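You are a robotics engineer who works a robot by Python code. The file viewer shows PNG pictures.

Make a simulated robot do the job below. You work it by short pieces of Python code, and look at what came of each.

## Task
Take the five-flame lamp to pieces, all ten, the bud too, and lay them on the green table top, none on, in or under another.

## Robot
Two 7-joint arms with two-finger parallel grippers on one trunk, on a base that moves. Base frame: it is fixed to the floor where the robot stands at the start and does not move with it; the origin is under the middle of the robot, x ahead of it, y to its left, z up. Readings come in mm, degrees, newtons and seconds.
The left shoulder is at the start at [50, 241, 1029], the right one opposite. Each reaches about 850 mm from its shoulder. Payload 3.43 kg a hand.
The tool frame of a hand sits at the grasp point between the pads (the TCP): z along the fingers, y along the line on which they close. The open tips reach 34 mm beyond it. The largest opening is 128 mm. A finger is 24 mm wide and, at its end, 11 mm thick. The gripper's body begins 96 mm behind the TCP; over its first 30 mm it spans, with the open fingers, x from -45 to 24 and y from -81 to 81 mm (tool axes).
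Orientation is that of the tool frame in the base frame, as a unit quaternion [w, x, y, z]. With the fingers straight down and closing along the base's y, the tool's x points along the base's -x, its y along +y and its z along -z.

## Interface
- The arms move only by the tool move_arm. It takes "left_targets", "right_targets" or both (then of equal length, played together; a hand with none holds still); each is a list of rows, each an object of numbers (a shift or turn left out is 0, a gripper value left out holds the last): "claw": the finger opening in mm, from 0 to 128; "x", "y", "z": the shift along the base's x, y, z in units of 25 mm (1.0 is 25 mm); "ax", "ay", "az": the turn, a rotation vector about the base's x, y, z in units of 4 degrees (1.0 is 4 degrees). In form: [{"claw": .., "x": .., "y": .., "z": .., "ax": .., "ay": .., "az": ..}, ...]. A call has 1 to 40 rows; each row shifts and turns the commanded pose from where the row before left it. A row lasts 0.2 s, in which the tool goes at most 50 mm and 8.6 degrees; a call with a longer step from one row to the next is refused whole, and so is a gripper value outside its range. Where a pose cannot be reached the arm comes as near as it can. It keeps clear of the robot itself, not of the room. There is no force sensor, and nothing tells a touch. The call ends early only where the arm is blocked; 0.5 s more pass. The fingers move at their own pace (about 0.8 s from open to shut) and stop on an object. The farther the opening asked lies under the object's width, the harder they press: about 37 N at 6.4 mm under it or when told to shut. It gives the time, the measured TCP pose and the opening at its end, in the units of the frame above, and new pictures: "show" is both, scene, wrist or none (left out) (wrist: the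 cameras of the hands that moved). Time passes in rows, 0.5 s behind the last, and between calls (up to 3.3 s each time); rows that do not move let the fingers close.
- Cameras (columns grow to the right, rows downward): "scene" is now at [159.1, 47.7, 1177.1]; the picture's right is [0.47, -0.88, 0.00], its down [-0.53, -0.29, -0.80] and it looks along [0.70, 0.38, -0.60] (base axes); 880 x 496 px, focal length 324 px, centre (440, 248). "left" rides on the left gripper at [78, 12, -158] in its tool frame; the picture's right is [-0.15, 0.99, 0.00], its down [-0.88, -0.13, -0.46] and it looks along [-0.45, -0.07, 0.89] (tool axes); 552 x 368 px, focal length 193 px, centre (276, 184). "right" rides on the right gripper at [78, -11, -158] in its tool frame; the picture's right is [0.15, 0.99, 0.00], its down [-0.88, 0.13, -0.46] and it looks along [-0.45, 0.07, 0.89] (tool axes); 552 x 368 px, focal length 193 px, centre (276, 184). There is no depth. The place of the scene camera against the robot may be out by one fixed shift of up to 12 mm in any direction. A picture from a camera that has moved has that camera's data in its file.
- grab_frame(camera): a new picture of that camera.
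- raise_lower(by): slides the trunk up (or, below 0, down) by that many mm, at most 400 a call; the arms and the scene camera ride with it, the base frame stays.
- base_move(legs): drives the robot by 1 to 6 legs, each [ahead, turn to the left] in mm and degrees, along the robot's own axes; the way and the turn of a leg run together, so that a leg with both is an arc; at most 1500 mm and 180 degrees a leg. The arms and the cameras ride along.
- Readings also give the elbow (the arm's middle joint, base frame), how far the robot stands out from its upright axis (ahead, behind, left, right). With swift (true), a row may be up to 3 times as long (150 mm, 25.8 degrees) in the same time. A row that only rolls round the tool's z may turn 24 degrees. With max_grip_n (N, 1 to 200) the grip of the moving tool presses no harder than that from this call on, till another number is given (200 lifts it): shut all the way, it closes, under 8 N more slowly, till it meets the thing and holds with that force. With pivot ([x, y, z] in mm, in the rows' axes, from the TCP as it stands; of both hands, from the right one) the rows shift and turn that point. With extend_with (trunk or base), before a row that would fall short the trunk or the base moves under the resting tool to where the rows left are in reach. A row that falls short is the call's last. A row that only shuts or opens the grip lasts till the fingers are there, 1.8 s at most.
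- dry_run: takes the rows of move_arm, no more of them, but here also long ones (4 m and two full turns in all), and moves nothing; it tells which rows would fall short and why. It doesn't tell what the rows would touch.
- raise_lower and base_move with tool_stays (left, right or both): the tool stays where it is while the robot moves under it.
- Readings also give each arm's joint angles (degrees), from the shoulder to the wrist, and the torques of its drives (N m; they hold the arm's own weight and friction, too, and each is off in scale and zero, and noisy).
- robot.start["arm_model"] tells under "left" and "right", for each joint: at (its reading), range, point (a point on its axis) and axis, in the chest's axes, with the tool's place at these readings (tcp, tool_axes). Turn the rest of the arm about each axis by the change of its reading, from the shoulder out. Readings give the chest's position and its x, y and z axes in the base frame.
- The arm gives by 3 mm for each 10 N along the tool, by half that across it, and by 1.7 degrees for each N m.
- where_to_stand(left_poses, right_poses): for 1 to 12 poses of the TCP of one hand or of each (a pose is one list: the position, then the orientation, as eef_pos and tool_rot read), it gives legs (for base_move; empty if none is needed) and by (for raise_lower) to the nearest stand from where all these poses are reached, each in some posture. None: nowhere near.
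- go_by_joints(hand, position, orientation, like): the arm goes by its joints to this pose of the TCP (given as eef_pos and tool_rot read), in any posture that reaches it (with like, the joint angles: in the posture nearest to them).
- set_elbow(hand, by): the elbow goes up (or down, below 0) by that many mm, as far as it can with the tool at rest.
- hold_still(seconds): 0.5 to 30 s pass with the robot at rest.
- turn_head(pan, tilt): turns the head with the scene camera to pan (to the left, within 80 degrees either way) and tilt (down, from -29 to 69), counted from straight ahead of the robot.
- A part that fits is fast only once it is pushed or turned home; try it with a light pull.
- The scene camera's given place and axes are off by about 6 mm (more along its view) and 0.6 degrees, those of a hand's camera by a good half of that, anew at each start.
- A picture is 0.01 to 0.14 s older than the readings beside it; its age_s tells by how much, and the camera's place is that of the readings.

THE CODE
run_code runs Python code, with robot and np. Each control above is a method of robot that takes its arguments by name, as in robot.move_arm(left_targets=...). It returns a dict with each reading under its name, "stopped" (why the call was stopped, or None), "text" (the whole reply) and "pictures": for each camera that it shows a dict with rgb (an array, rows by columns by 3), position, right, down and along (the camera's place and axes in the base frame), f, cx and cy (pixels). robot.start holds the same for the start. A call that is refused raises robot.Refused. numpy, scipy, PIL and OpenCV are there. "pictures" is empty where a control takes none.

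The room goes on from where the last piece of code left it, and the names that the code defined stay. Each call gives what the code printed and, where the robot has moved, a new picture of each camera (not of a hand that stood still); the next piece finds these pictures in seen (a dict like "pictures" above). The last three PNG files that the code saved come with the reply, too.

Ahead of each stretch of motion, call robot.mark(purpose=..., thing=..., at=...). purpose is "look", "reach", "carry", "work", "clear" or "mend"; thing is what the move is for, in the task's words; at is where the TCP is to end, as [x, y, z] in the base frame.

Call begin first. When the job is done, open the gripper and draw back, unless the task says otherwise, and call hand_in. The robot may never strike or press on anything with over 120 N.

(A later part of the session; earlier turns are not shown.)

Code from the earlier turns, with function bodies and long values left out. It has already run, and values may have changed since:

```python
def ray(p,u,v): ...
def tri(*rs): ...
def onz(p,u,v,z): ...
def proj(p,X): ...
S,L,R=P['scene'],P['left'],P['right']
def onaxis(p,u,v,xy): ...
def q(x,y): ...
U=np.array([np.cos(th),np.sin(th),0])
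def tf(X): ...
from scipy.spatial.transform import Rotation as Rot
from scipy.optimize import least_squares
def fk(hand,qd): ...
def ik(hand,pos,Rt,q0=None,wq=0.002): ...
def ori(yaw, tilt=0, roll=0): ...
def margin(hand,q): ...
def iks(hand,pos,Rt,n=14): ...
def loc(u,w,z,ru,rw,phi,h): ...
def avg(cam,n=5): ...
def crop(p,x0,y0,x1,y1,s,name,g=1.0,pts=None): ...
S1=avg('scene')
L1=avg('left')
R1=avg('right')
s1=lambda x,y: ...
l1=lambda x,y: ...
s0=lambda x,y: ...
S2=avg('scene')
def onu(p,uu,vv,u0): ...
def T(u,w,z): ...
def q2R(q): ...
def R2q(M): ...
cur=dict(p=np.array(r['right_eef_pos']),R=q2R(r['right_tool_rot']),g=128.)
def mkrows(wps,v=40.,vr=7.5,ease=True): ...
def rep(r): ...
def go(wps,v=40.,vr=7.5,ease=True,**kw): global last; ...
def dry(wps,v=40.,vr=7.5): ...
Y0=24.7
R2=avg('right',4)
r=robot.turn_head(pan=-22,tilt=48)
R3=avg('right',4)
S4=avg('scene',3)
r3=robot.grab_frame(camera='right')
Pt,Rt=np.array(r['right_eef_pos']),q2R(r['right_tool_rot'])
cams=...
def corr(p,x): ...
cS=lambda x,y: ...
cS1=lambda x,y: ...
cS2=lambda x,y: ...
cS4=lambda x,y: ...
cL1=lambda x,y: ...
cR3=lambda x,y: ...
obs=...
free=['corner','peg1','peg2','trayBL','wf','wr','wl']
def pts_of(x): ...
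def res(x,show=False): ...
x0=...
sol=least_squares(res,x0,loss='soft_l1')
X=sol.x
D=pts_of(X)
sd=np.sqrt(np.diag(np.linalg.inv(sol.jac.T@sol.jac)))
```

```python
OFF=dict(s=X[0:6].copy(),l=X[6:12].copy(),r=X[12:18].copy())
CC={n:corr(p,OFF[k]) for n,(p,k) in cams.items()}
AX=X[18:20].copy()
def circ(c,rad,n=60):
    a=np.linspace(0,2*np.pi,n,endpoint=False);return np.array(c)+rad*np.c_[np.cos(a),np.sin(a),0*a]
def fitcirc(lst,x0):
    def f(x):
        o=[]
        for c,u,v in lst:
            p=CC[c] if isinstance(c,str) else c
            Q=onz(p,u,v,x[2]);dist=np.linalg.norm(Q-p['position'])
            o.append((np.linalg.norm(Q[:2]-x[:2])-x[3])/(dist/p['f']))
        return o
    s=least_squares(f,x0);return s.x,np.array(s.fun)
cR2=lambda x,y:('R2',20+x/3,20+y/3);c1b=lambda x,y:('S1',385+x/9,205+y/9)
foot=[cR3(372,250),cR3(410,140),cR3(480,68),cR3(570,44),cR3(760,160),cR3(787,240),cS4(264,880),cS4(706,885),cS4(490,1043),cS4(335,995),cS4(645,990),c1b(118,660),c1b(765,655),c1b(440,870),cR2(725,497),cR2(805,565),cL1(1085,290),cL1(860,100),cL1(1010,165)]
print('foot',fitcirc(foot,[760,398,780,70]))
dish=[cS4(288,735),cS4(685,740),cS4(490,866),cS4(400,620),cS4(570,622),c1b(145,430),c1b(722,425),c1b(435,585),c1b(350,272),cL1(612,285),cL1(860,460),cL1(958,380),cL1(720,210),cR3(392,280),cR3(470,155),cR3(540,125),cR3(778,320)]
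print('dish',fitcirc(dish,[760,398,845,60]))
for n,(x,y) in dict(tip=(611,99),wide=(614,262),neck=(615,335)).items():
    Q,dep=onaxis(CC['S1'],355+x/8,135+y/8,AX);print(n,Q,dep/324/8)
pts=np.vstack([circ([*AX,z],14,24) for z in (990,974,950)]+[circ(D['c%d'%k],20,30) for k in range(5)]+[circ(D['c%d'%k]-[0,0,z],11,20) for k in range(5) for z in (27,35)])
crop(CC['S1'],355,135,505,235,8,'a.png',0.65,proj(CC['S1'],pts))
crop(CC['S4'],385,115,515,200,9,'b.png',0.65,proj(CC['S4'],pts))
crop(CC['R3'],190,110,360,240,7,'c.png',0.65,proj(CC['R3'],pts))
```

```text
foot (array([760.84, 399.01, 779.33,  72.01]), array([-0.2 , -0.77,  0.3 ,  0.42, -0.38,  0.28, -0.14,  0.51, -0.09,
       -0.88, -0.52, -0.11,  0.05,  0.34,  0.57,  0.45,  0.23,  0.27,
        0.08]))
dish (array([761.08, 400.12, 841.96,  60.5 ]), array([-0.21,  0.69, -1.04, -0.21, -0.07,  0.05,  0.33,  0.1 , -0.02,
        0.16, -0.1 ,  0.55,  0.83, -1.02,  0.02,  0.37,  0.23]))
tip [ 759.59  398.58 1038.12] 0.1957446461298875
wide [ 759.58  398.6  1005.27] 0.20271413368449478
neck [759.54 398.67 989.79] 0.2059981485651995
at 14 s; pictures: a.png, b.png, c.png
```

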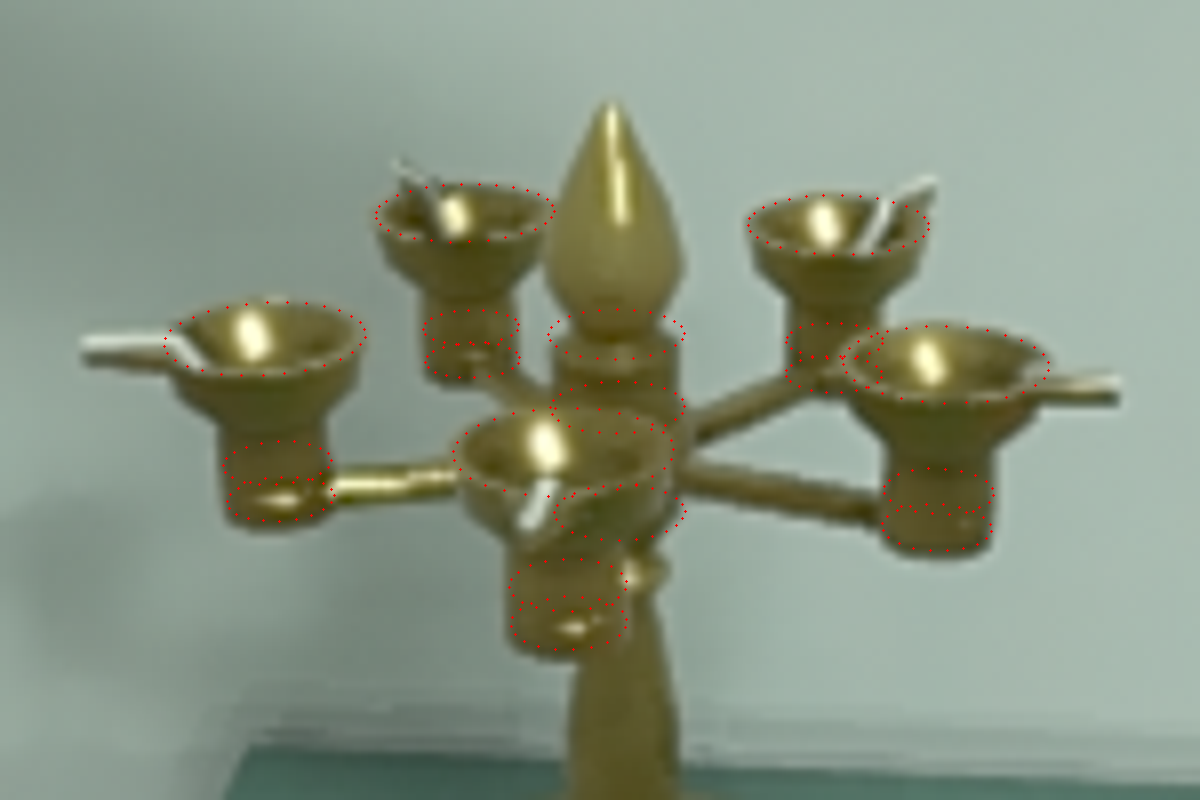

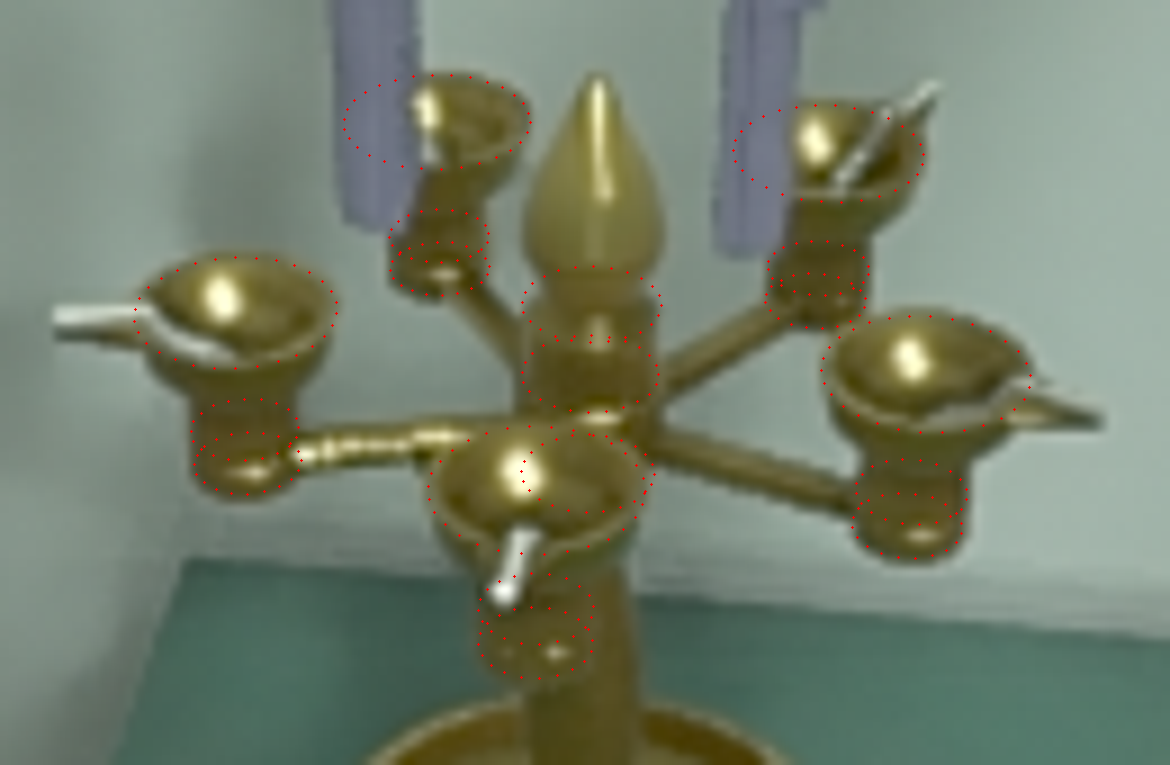

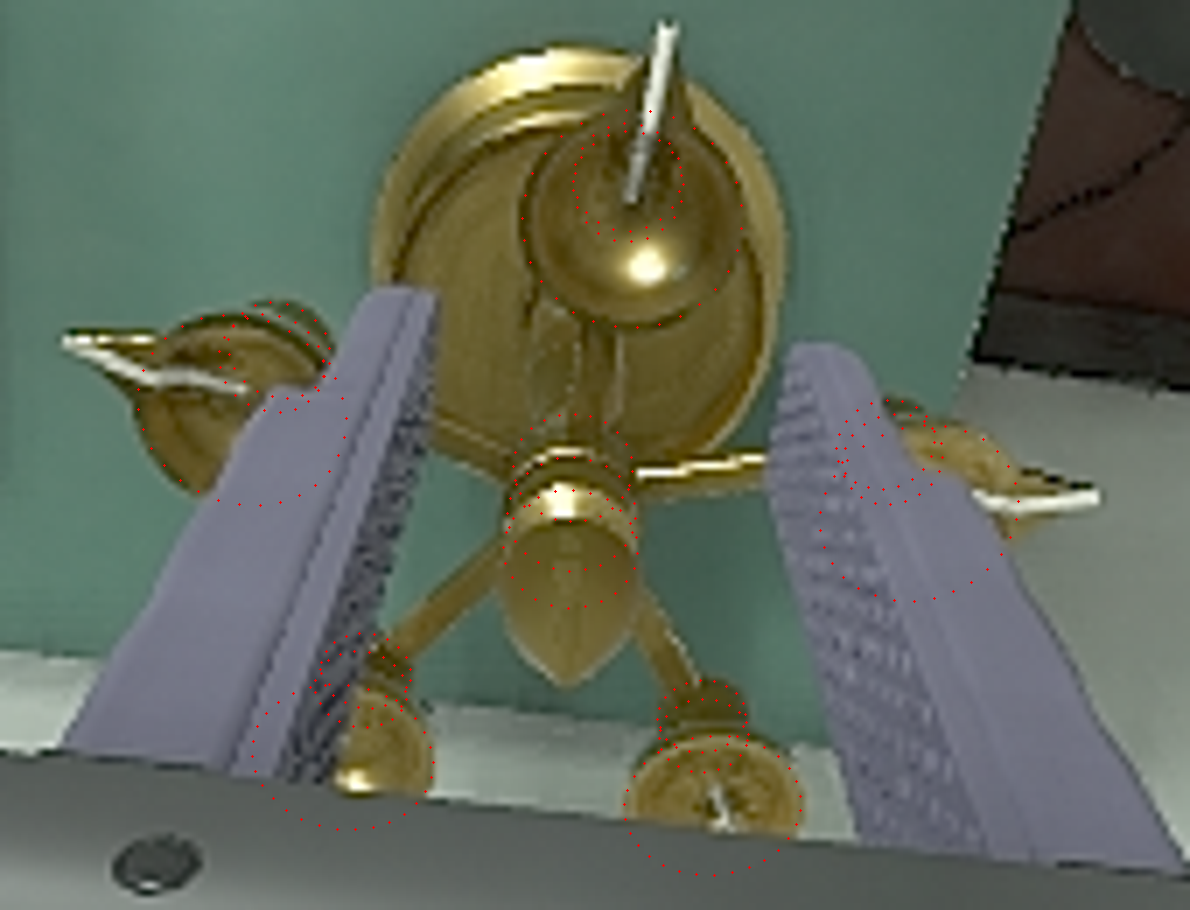

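```python
def rebase(r=None):
    r=r or last
    cur['p']=np.array(r['right_eef_pos']);cur['R']=q2R(r['right_tool_rot'])
rebase(r)
AX=np.array([760.0,398.6])
def A(z): return np.array([AX[0],AX[1],z])
go([(A(1062)-6*U,ori(Y0),46,30),(A(1013),ori(Y0),44,20)])
def views(c=(190,110,360,240),n=3):
    global Rv,Sv
    Rv=corr(avg('right',n),OFF['r']);Sv=corr(avg('scene',n),OFF['s'])
views()
pts=np.vstack([circ(A(z),14,24) for z in (1005,)]+[A(1038)[None]]+[circ(D['c%d'%k],20,30) for k in range(5)])
crop(Rv,170,70,390,240,5,'a.png',0.7,proj(Rv,pts))
crop(Sv,385,105,515,200,8,'b.png',0.65,proj(Sv,pts))
```

```text
t 16.2 stopped None tcp [ 757.7  399.3 1011.7] tf [ 354.77 -139.73 1011.7 ] err [-2.3  0.7 -1.3] [-0.34 -0.07 -0.21] grip 43.7
   q [105.3, 20.2, -112.9, 43.8, -67.8, 88.9, -129.5] tq [18.9, -0.27, 3.39, -2.11, -0.03, 0.07, 0.01] elbow tf [ 147.26 -358.76 1247.1 ] chest [197.0, 29.9, 1177.4]
at 16 s; pictures: scene, right, a.png, b.png
```

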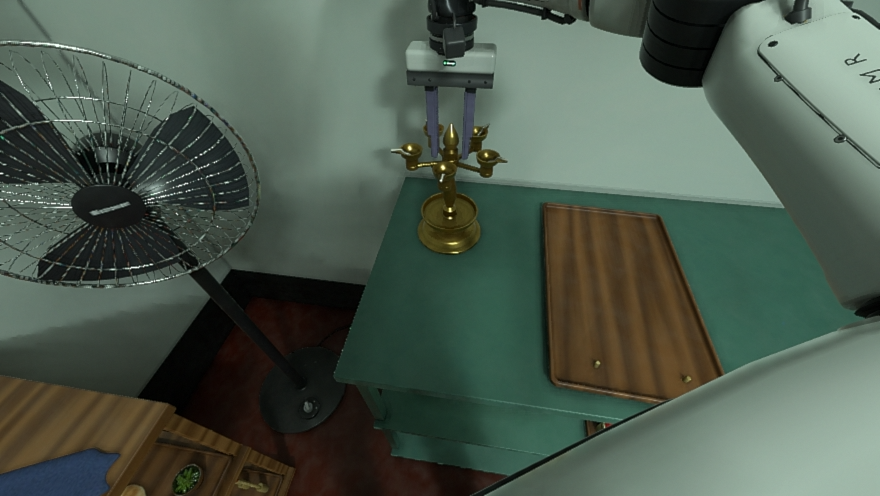

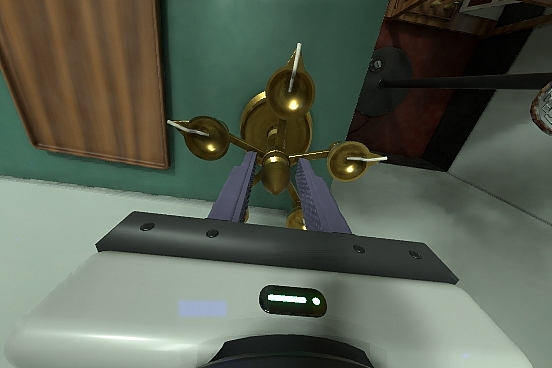

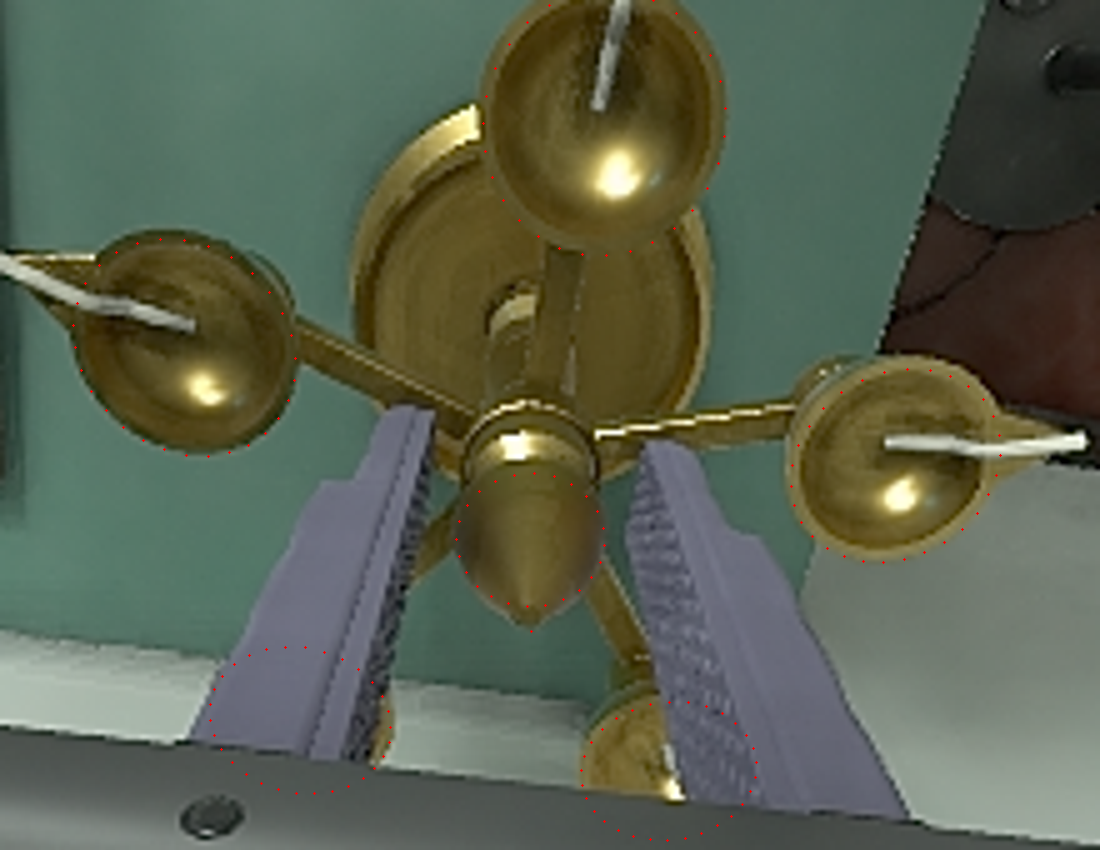

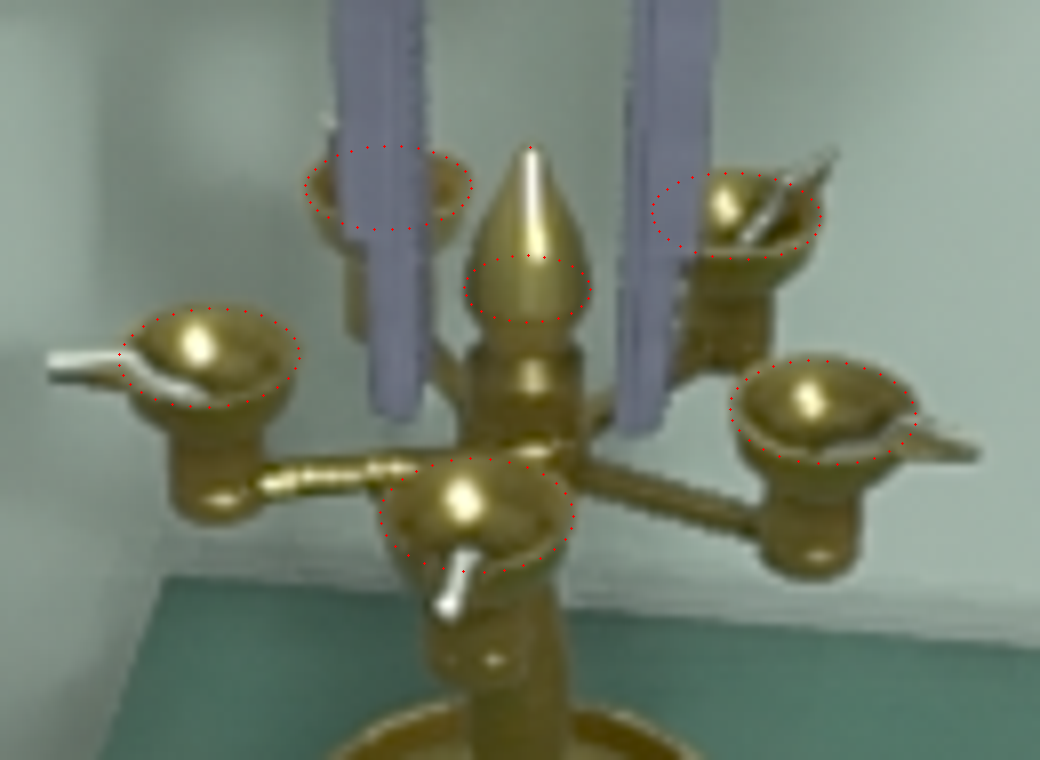

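```python
Sb,Rb=Sv,Rv
rebase()
def grip(g,**kw):
    global last
    last=robot.move_arm(right_targets=[dict(claw=float(g))],**kw);cur['g']=g;rep(last);return last
robot.mark(purpose="work",thing="bud of the lamp",at=A(1020).tolist())
grip(0,max_grip_n=15)
p=cur['p'].copy()
go([(p+[0,0,8],cur['R'],0,4)])
views()
crop(Rv,170,70,390,240,5,'a.png',0.7,proj(Rv,pts))
crop(Sv,385,105,515,260,7,'b.png',0.65,proj(Sv,np.vstack([pts,circ(A(779.3)+[.8,.4,0],72),circ(A(842)+[1,1.4,0],60.5)])))
```

```text
t 17.6 stopped None tcp [ 758.9  398.4 1012.2] tf [ 355.48 -141.05 1012.2 ] err [ 1.2 -0.9  0.5] [0.11 0.02 0.  ] grip 28.6
   q [105.3, 20.5, -112.9, 44.1, -67.7, 88.8, -129.5] tq [18.74, -1.22, 3.85, -1.96, 0.24, -0.3, 0.04] elbow tf [ 147.19 -356.75 1248.1 ] chest [197.1, 29.8, 1177.4]
t 18.4 stopped None tcp [ 759.   398.5 1012.3] tf [ 355.62 -141.   1012.3 ] err [ 1.3 -0.8 -7.4] [-0.07  0.34  0.11] grip 28.6
   q [105.3, 20.3, -112.8, 43.7, -67.6, 89.2, -129.7] tq [27.46, -0.59, 5.76, -3.27, -0.15, -0.83, 0.07] elbow tf [ 149.34 -359.5  1247.9 ] chest [197.1, 29.7, 1177.3]
at 18 s; pictures: scene, right, a.png, b.png
```

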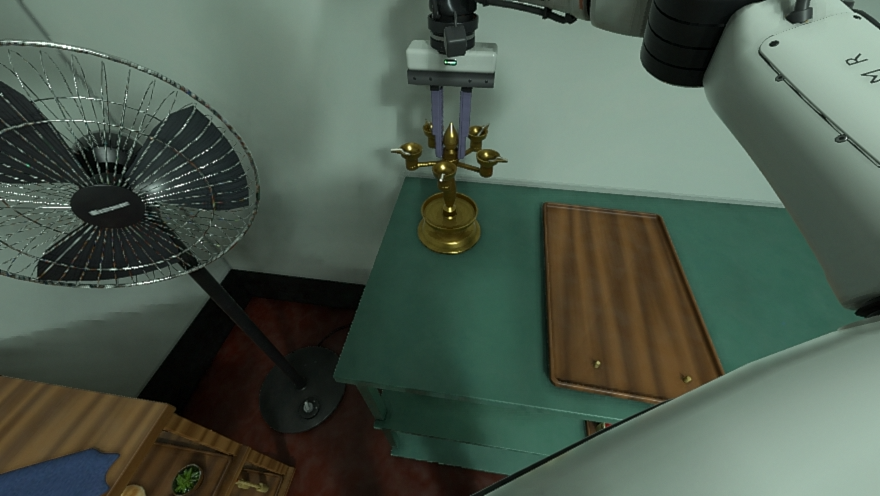

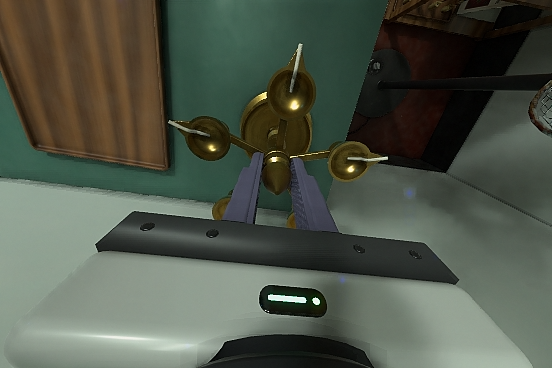

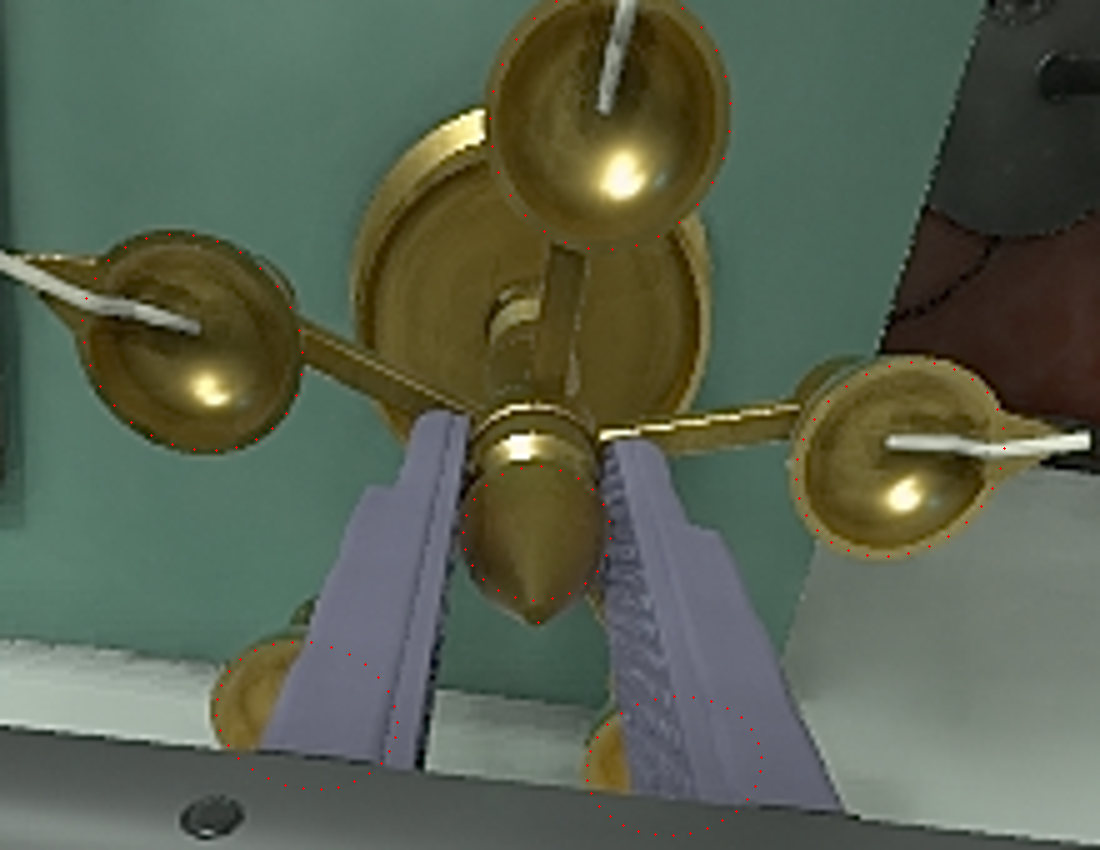

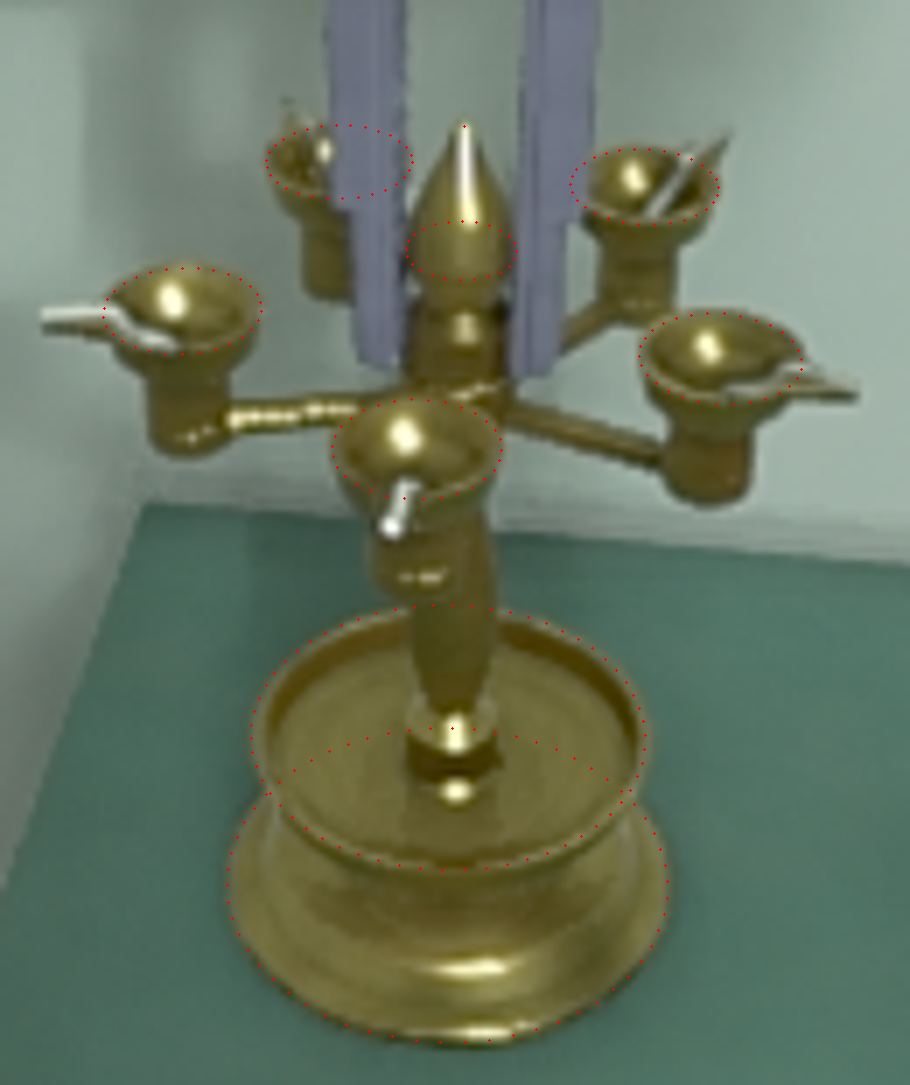

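```python
def rz(a): return Rot.from_euler('z',a,degrees=True).as_matrix()
Rg=cur['R'].copy();pg=np.array([759.0,398.5,1012.0])
robot.mark(purpose="work",thing="bud of the lamp",at=A(1014).tolist())
go([(p+[0.6,-0.4,2.5],Rg,0,6),(p+[0.6,-0.4,2.5],rz(34)@Rg,0)],vr=7)
views()
crop(Rv,150,40,400,240,4,'a.png',0.7,proj(Rv,pts))
crop(Sv,385,105,515,260,7,'b.png',0.65,proj(Sv,np.vstack([pts,circ(A(779.3)+[.8,.4,0],72),circ(A(842)+[1,1.4,0],60.5)])))
```

```text
t 20.6 stopped None tcp [ 759.3  399.6 1014.1] tf [ 356.35 -140.13 1014.1 ] err [ 1.   0.7 -0.1] [0.09 0.04 0.18] grip 28.5
   q [104.7, 20.6, -111.4, 43.9, -69.1, 89.2, -163.5] tq [22.83, 0.2, 5.03, -2.54, -0.29, -1.06, -0.06] elbow tf [ 150.66 -357.35 1249.2 ] chest [196.2, 31.1, 1179.3]
at 21 s; pictures: scene, right, a.png, b.png
```

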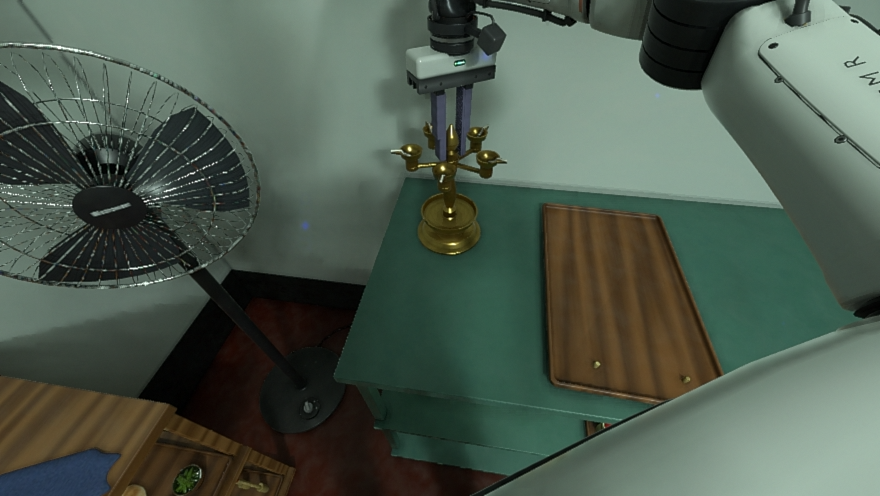

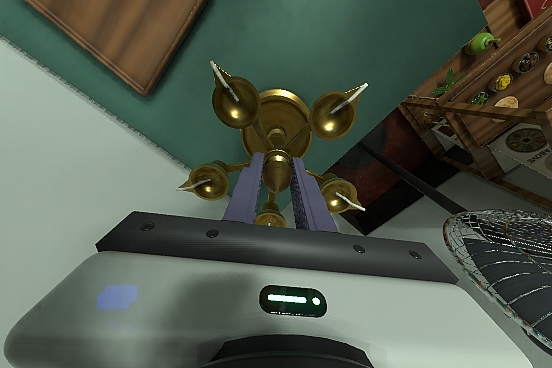

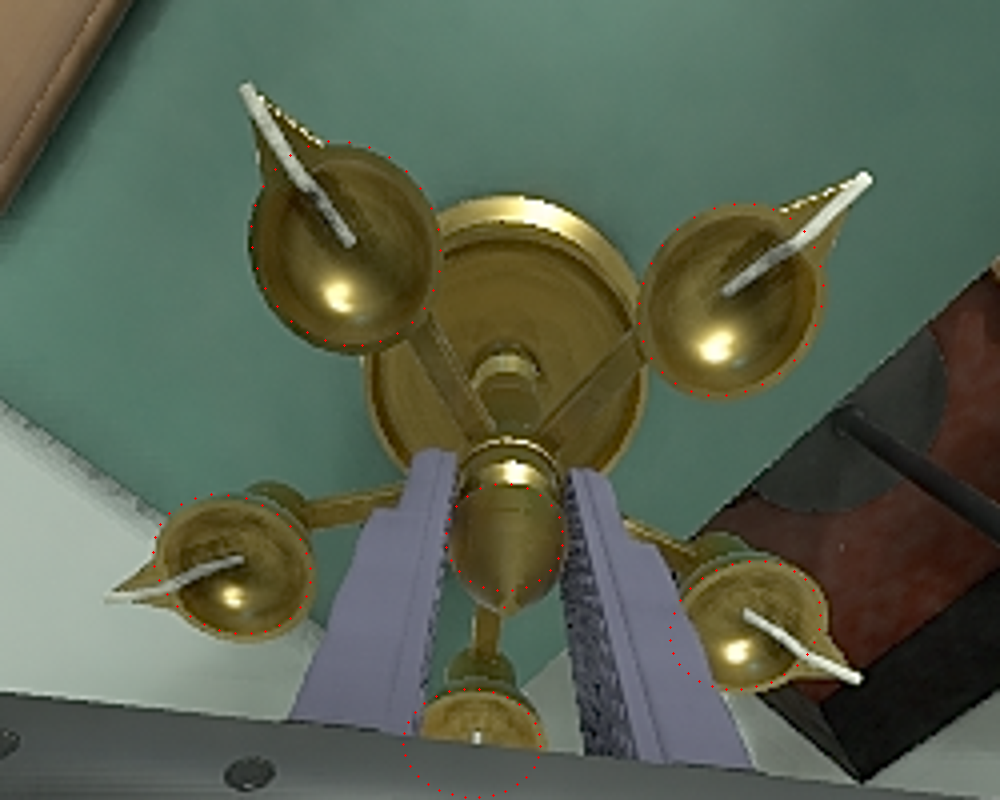

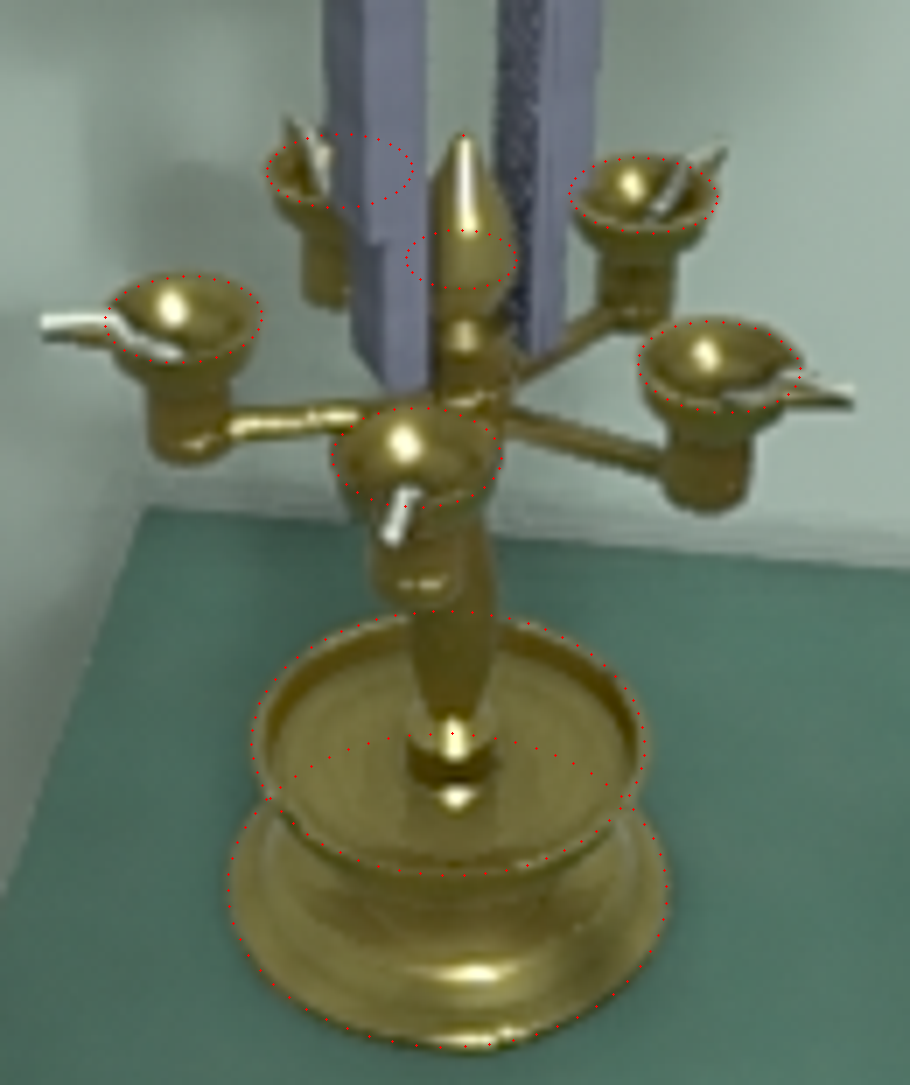

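```python
Sc,Rc=Sv,Rv
go([(cur['p']+[0,0,6],cur['R'],0,4)])
views()
crop(Rv,150,40,400,240,4,'a.png',0.7,proj(Rv,pts))
crop(Sv,385,105,515,260,7,'b.png',0.65,proj(Sv,np.vstack([pts,circ(A(779.3)+[.8,.4,0],72),circ(A(842)+[1,1.4,0],60.5)])))
```

```text
t 21.6 stopped None tcp [ 759.8  399.7 1017.7] tf [ 356.84 -140.24 1017.7 ] err [ 1.5  0.8 -2.5] [0.08 0.29 0.18] grip 28.9
   q [105.0, 20.7, -111.2, 44.1, -69.1, 89.5, -163.2] tq [28.1, 0.25, 5.54, -3.86, -0.37, -0.43, 0.01] elbow tf [ 150.83 -359.85 1244.2 ] chest [198.0, 29.9, 1179.2]
at 22 s; pictures: scene, a.png, b.png
```

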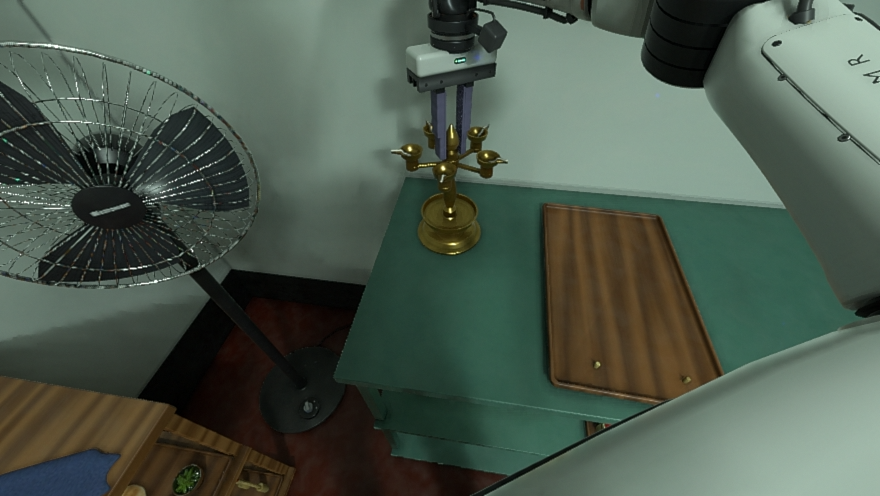

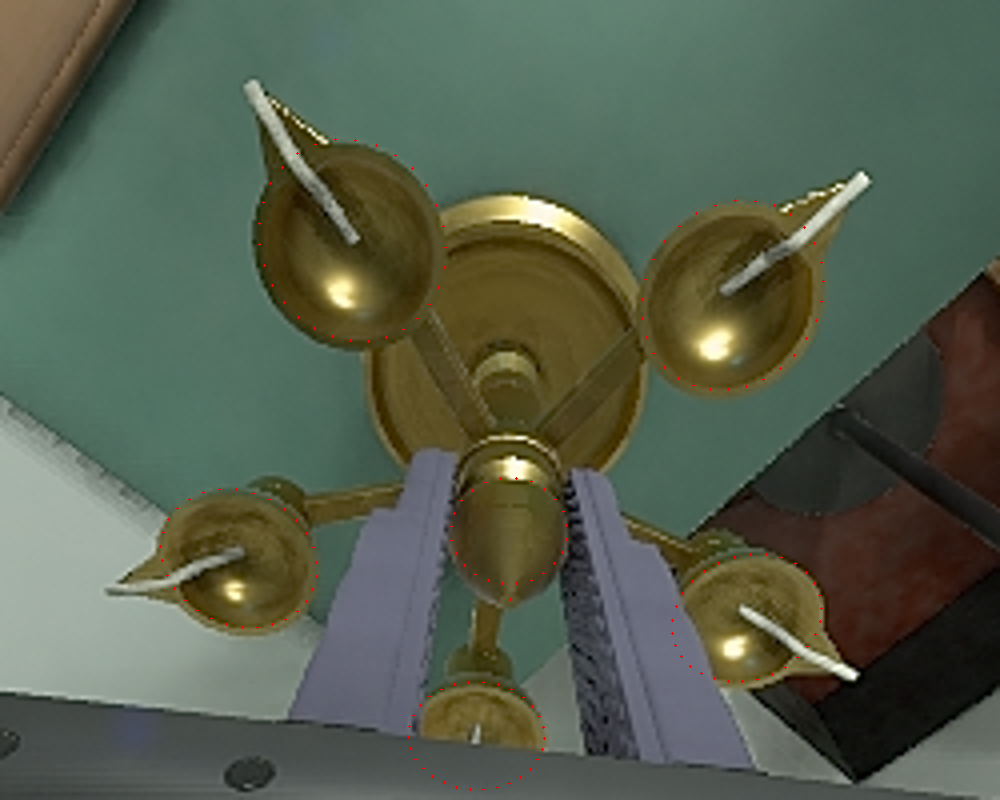

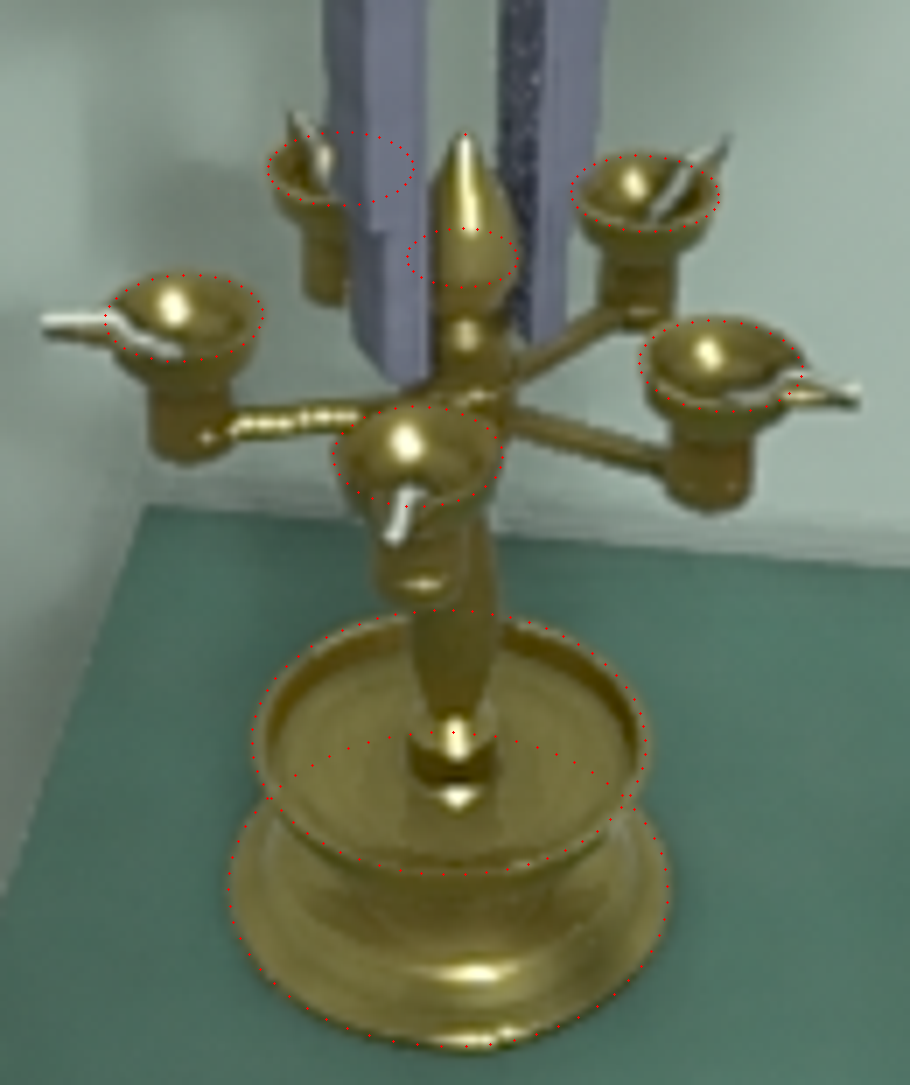

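```python
def rollrows(a,claw=None,d=(0,0,0),step=22.):
    n=int(np.ceil(abs(a)/step))+1;w=np.ones(n);w[0]=w[-1]=.5;w/=w.sum()
    rows=[dict(az=float(a*k/4),x=float(d[0]*k/25),y=float(d[1]*k/25),z=float(d[2]*k/25)) for k in w]
    if claw is not None: rows[0]['claw']=float(claw)
    return rows
for a in(-200,-300):
  for d in[(0,0,0),(0,0,-8)]:
    try: print(a,d,robot.dry_run(right_targets=[dict(claw=44)]+rollrows(a,d=d))['text'])
    except robot.Refused as e: print('ref',e)
print(cur['p'])
```

```text
-200 (0, 0, 0) every row is in reach
-200 (0, 0, -8) every row is in reach
-300 (0, 0, 0) every row is in reach
-300 (0, 0, -8) every row is in reach
[ 758.3  398.9 1020.2]
at 22 s; pictures: scene
```

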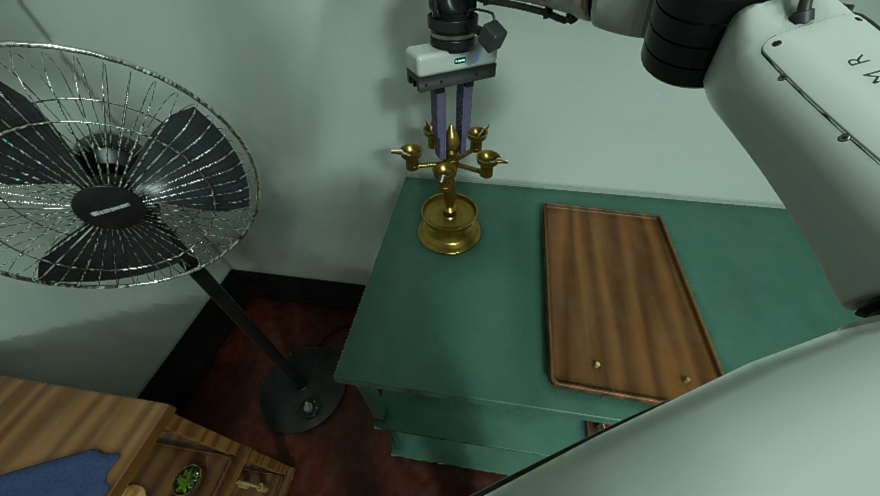

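```python
def roll(a,claw=None,d=(0,0,0),pre=[],step=22.,**kw):
    global last
    last=robot.move_arm(right_targets=pre+rollrows(a,claw,d,step),**kw)
    cur['p']=cur['p']+np.array(d);cur['R']=rz(a)@cur['R']
    if claw is not None: cur['g']=claw
    rep(last)
    if last['stopped']: print(last['text'])
robot.mark(purpose="work",thing="bud of the lamp",at=A(1012).tolist())
go([(np.array([758.8,398.6,1013.0]),cur['R'],0,4)],ease=False)
grip(42)
roll(-290)
views()
crop(Rv,150,40,400,240,4,'a.png',0.7,proj(Rv,pts))
crop(Sv,385,105,515,200,8,'b.png',0.65,proj(Sv,pts))
```

```text
t 22.3 stopped None tcp [ 759.8  399.7 1018.2] tf [ 356.84 -140.24 1018.2 ] err [1.  1.1 5.2] [0.35 0.05 0.08] grip 28.7
   q [104.9, 20.6, -111.1, 43.9, -69.3, 89.3, -163.3] tq [20.27, 0.23, 3.91, -2.92, -0.24, -0.8, 0.09] elbow tf [ 151.88 -359.23 1249.4 ] chest [196.8, 29.8, 1179.3]
t 23.3 stopped None tcp [ 759.9  399.2 1015.9] tf [ 356.73 -140.74 1015.9 ] err [1.1 0.6 2.9] [0.35 0.05 0.08] grip 42.7
   q [104.8, 20.7, -111.1, 44.1, -69.3, 89.1, -163.2] tq [18.2, 0.23, 3.54, -1.79, -0.05, 0.02, 0.03] elbow tf [ 151.63 -359.78 1246.9 ] chest [196.9, 30.1, 1179.1]
t 26.8 stopped None tcp [ 760.2  398.6 1015.2] tf [ 356.75 -141.41 1015.2 ] err [1.4 0.  2.2] [ 0.1   0.57 -0.18] grip 42.7
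   q [109.6, 18.3, -126.1, 43.4, -55.5, 84.6, 123.9] tq [18.32, -0.49, 3.29, -2.95, -0.04, 0.1, -0.01] elbow tf [ 144.64 -351.06 1270.1 ] chest [197.9, 31.0, 1176.2]
at 27 s; pictures: scene, right, a.png, b.png
```

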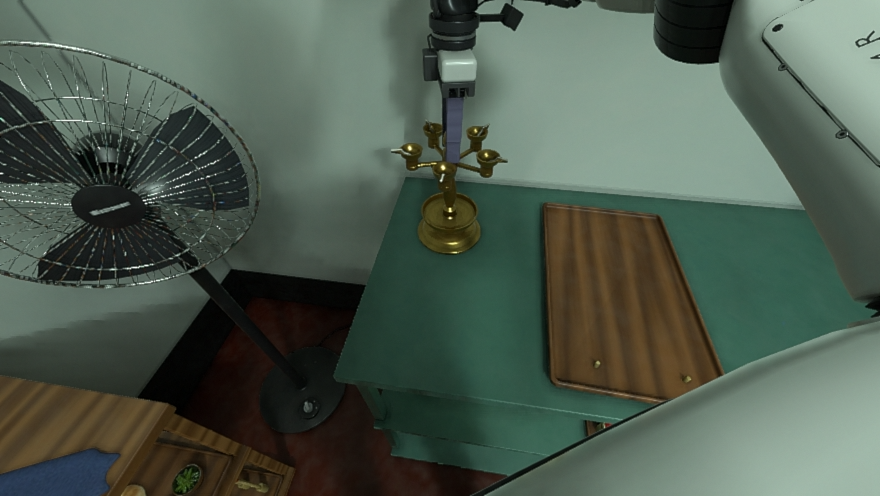

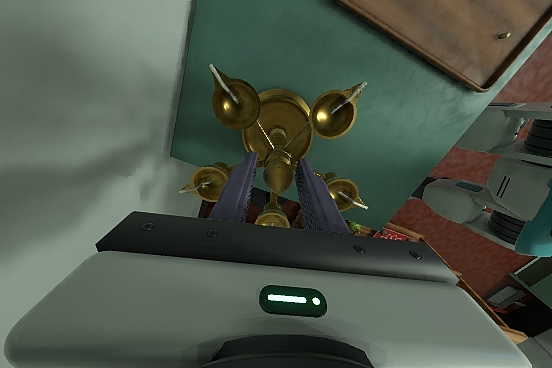

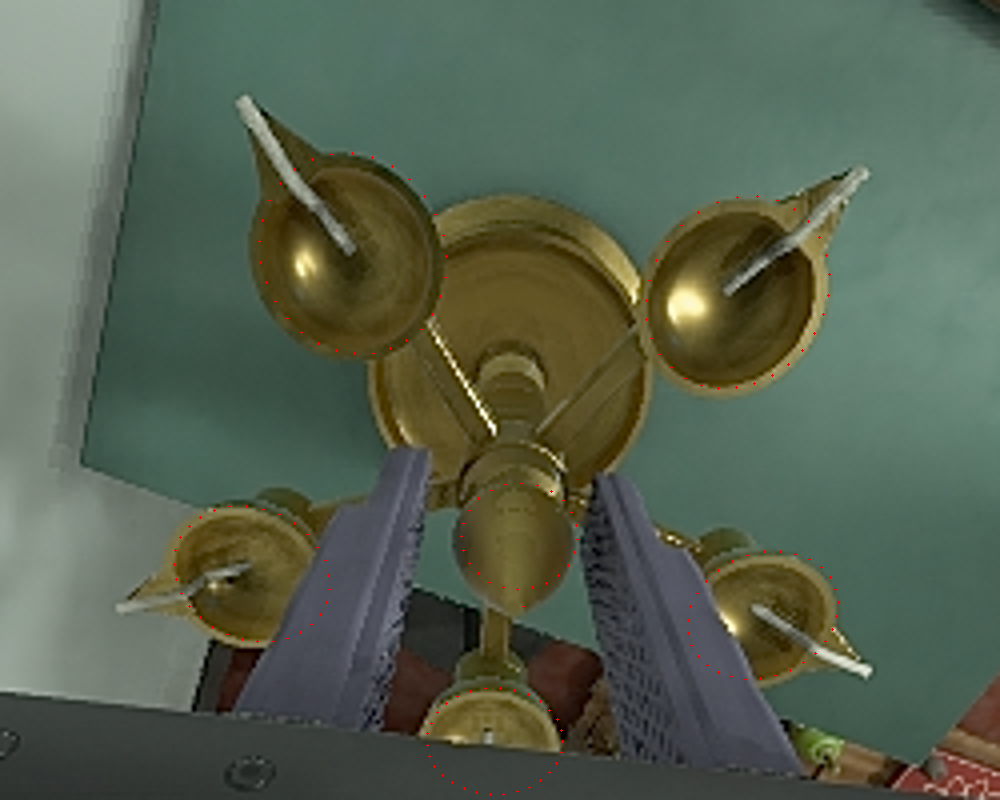

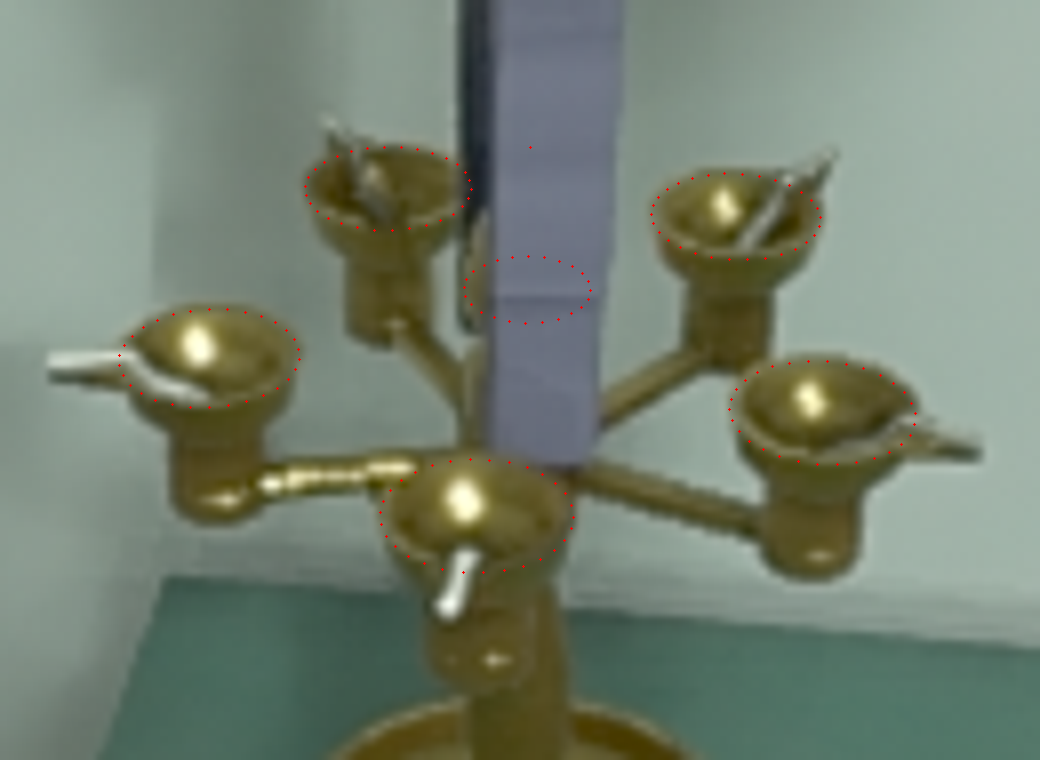

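```python
last=robot.move_arm(right_targets=[dict(x=-0.8/25,y=-0.4/25,z=0),dict(claw=0)],max_grip_n=40);cur['p']=cur['p']+[-.8,-.4,0];cur['g']=0;rep(last)
Rd=corr(avg('right',3),OFF['r'])
roll(45,step=12)
views()
crop(Rv,150,40,400,240,4,'a.png',0.7,proj(Rv,pts))
crop(Sv,385,105,515,260,7,'b.png',0.65,proj(Sv,np.vstack([pts,circ(A(779.3)+[.8,.4,0],72),circ(A(842)+[1,1.4,0],60.5)])))
```

```text
t 27.9 stopped None tcp [ 759.1  398.3 1013.8] tf [ 355.62 -141.22 1013.8 ] err [1.1 0.1 0.8] [0.05 0.46 0.18] grip 28.3
   q [109.8, 18.5, -126.0, 44.2, -55.6, 84.4, 124.0] tq [18.73, -0.02, 2.87, -2.35, -0.17, -0.03, 0.17] elbow tf [ 144.29 -353.98 1269.3 ] chest [197.9, 31.1, 1176.2]
t 29.3 stopped None tcp [ 759.   398.1 1014. ] tf [ 355.45 -141.36 1014.  ] err [ 1.  -0.1  1. ] [-0.31  0.45  0.21] grip 28.3
   q [108.1, 19.2, -120.8, 43.8, -60.2, 86.4, 79.8] tq [17.77, 0.63, 3.58, -2.8, -0.1, -0.09, -0.01] elbow tf [ 145.42 -351.75 1259.6 ] chest [197.9, 31.1, 1176.2]
at 29 s; pictures: scene, right, a.png, b.png
```

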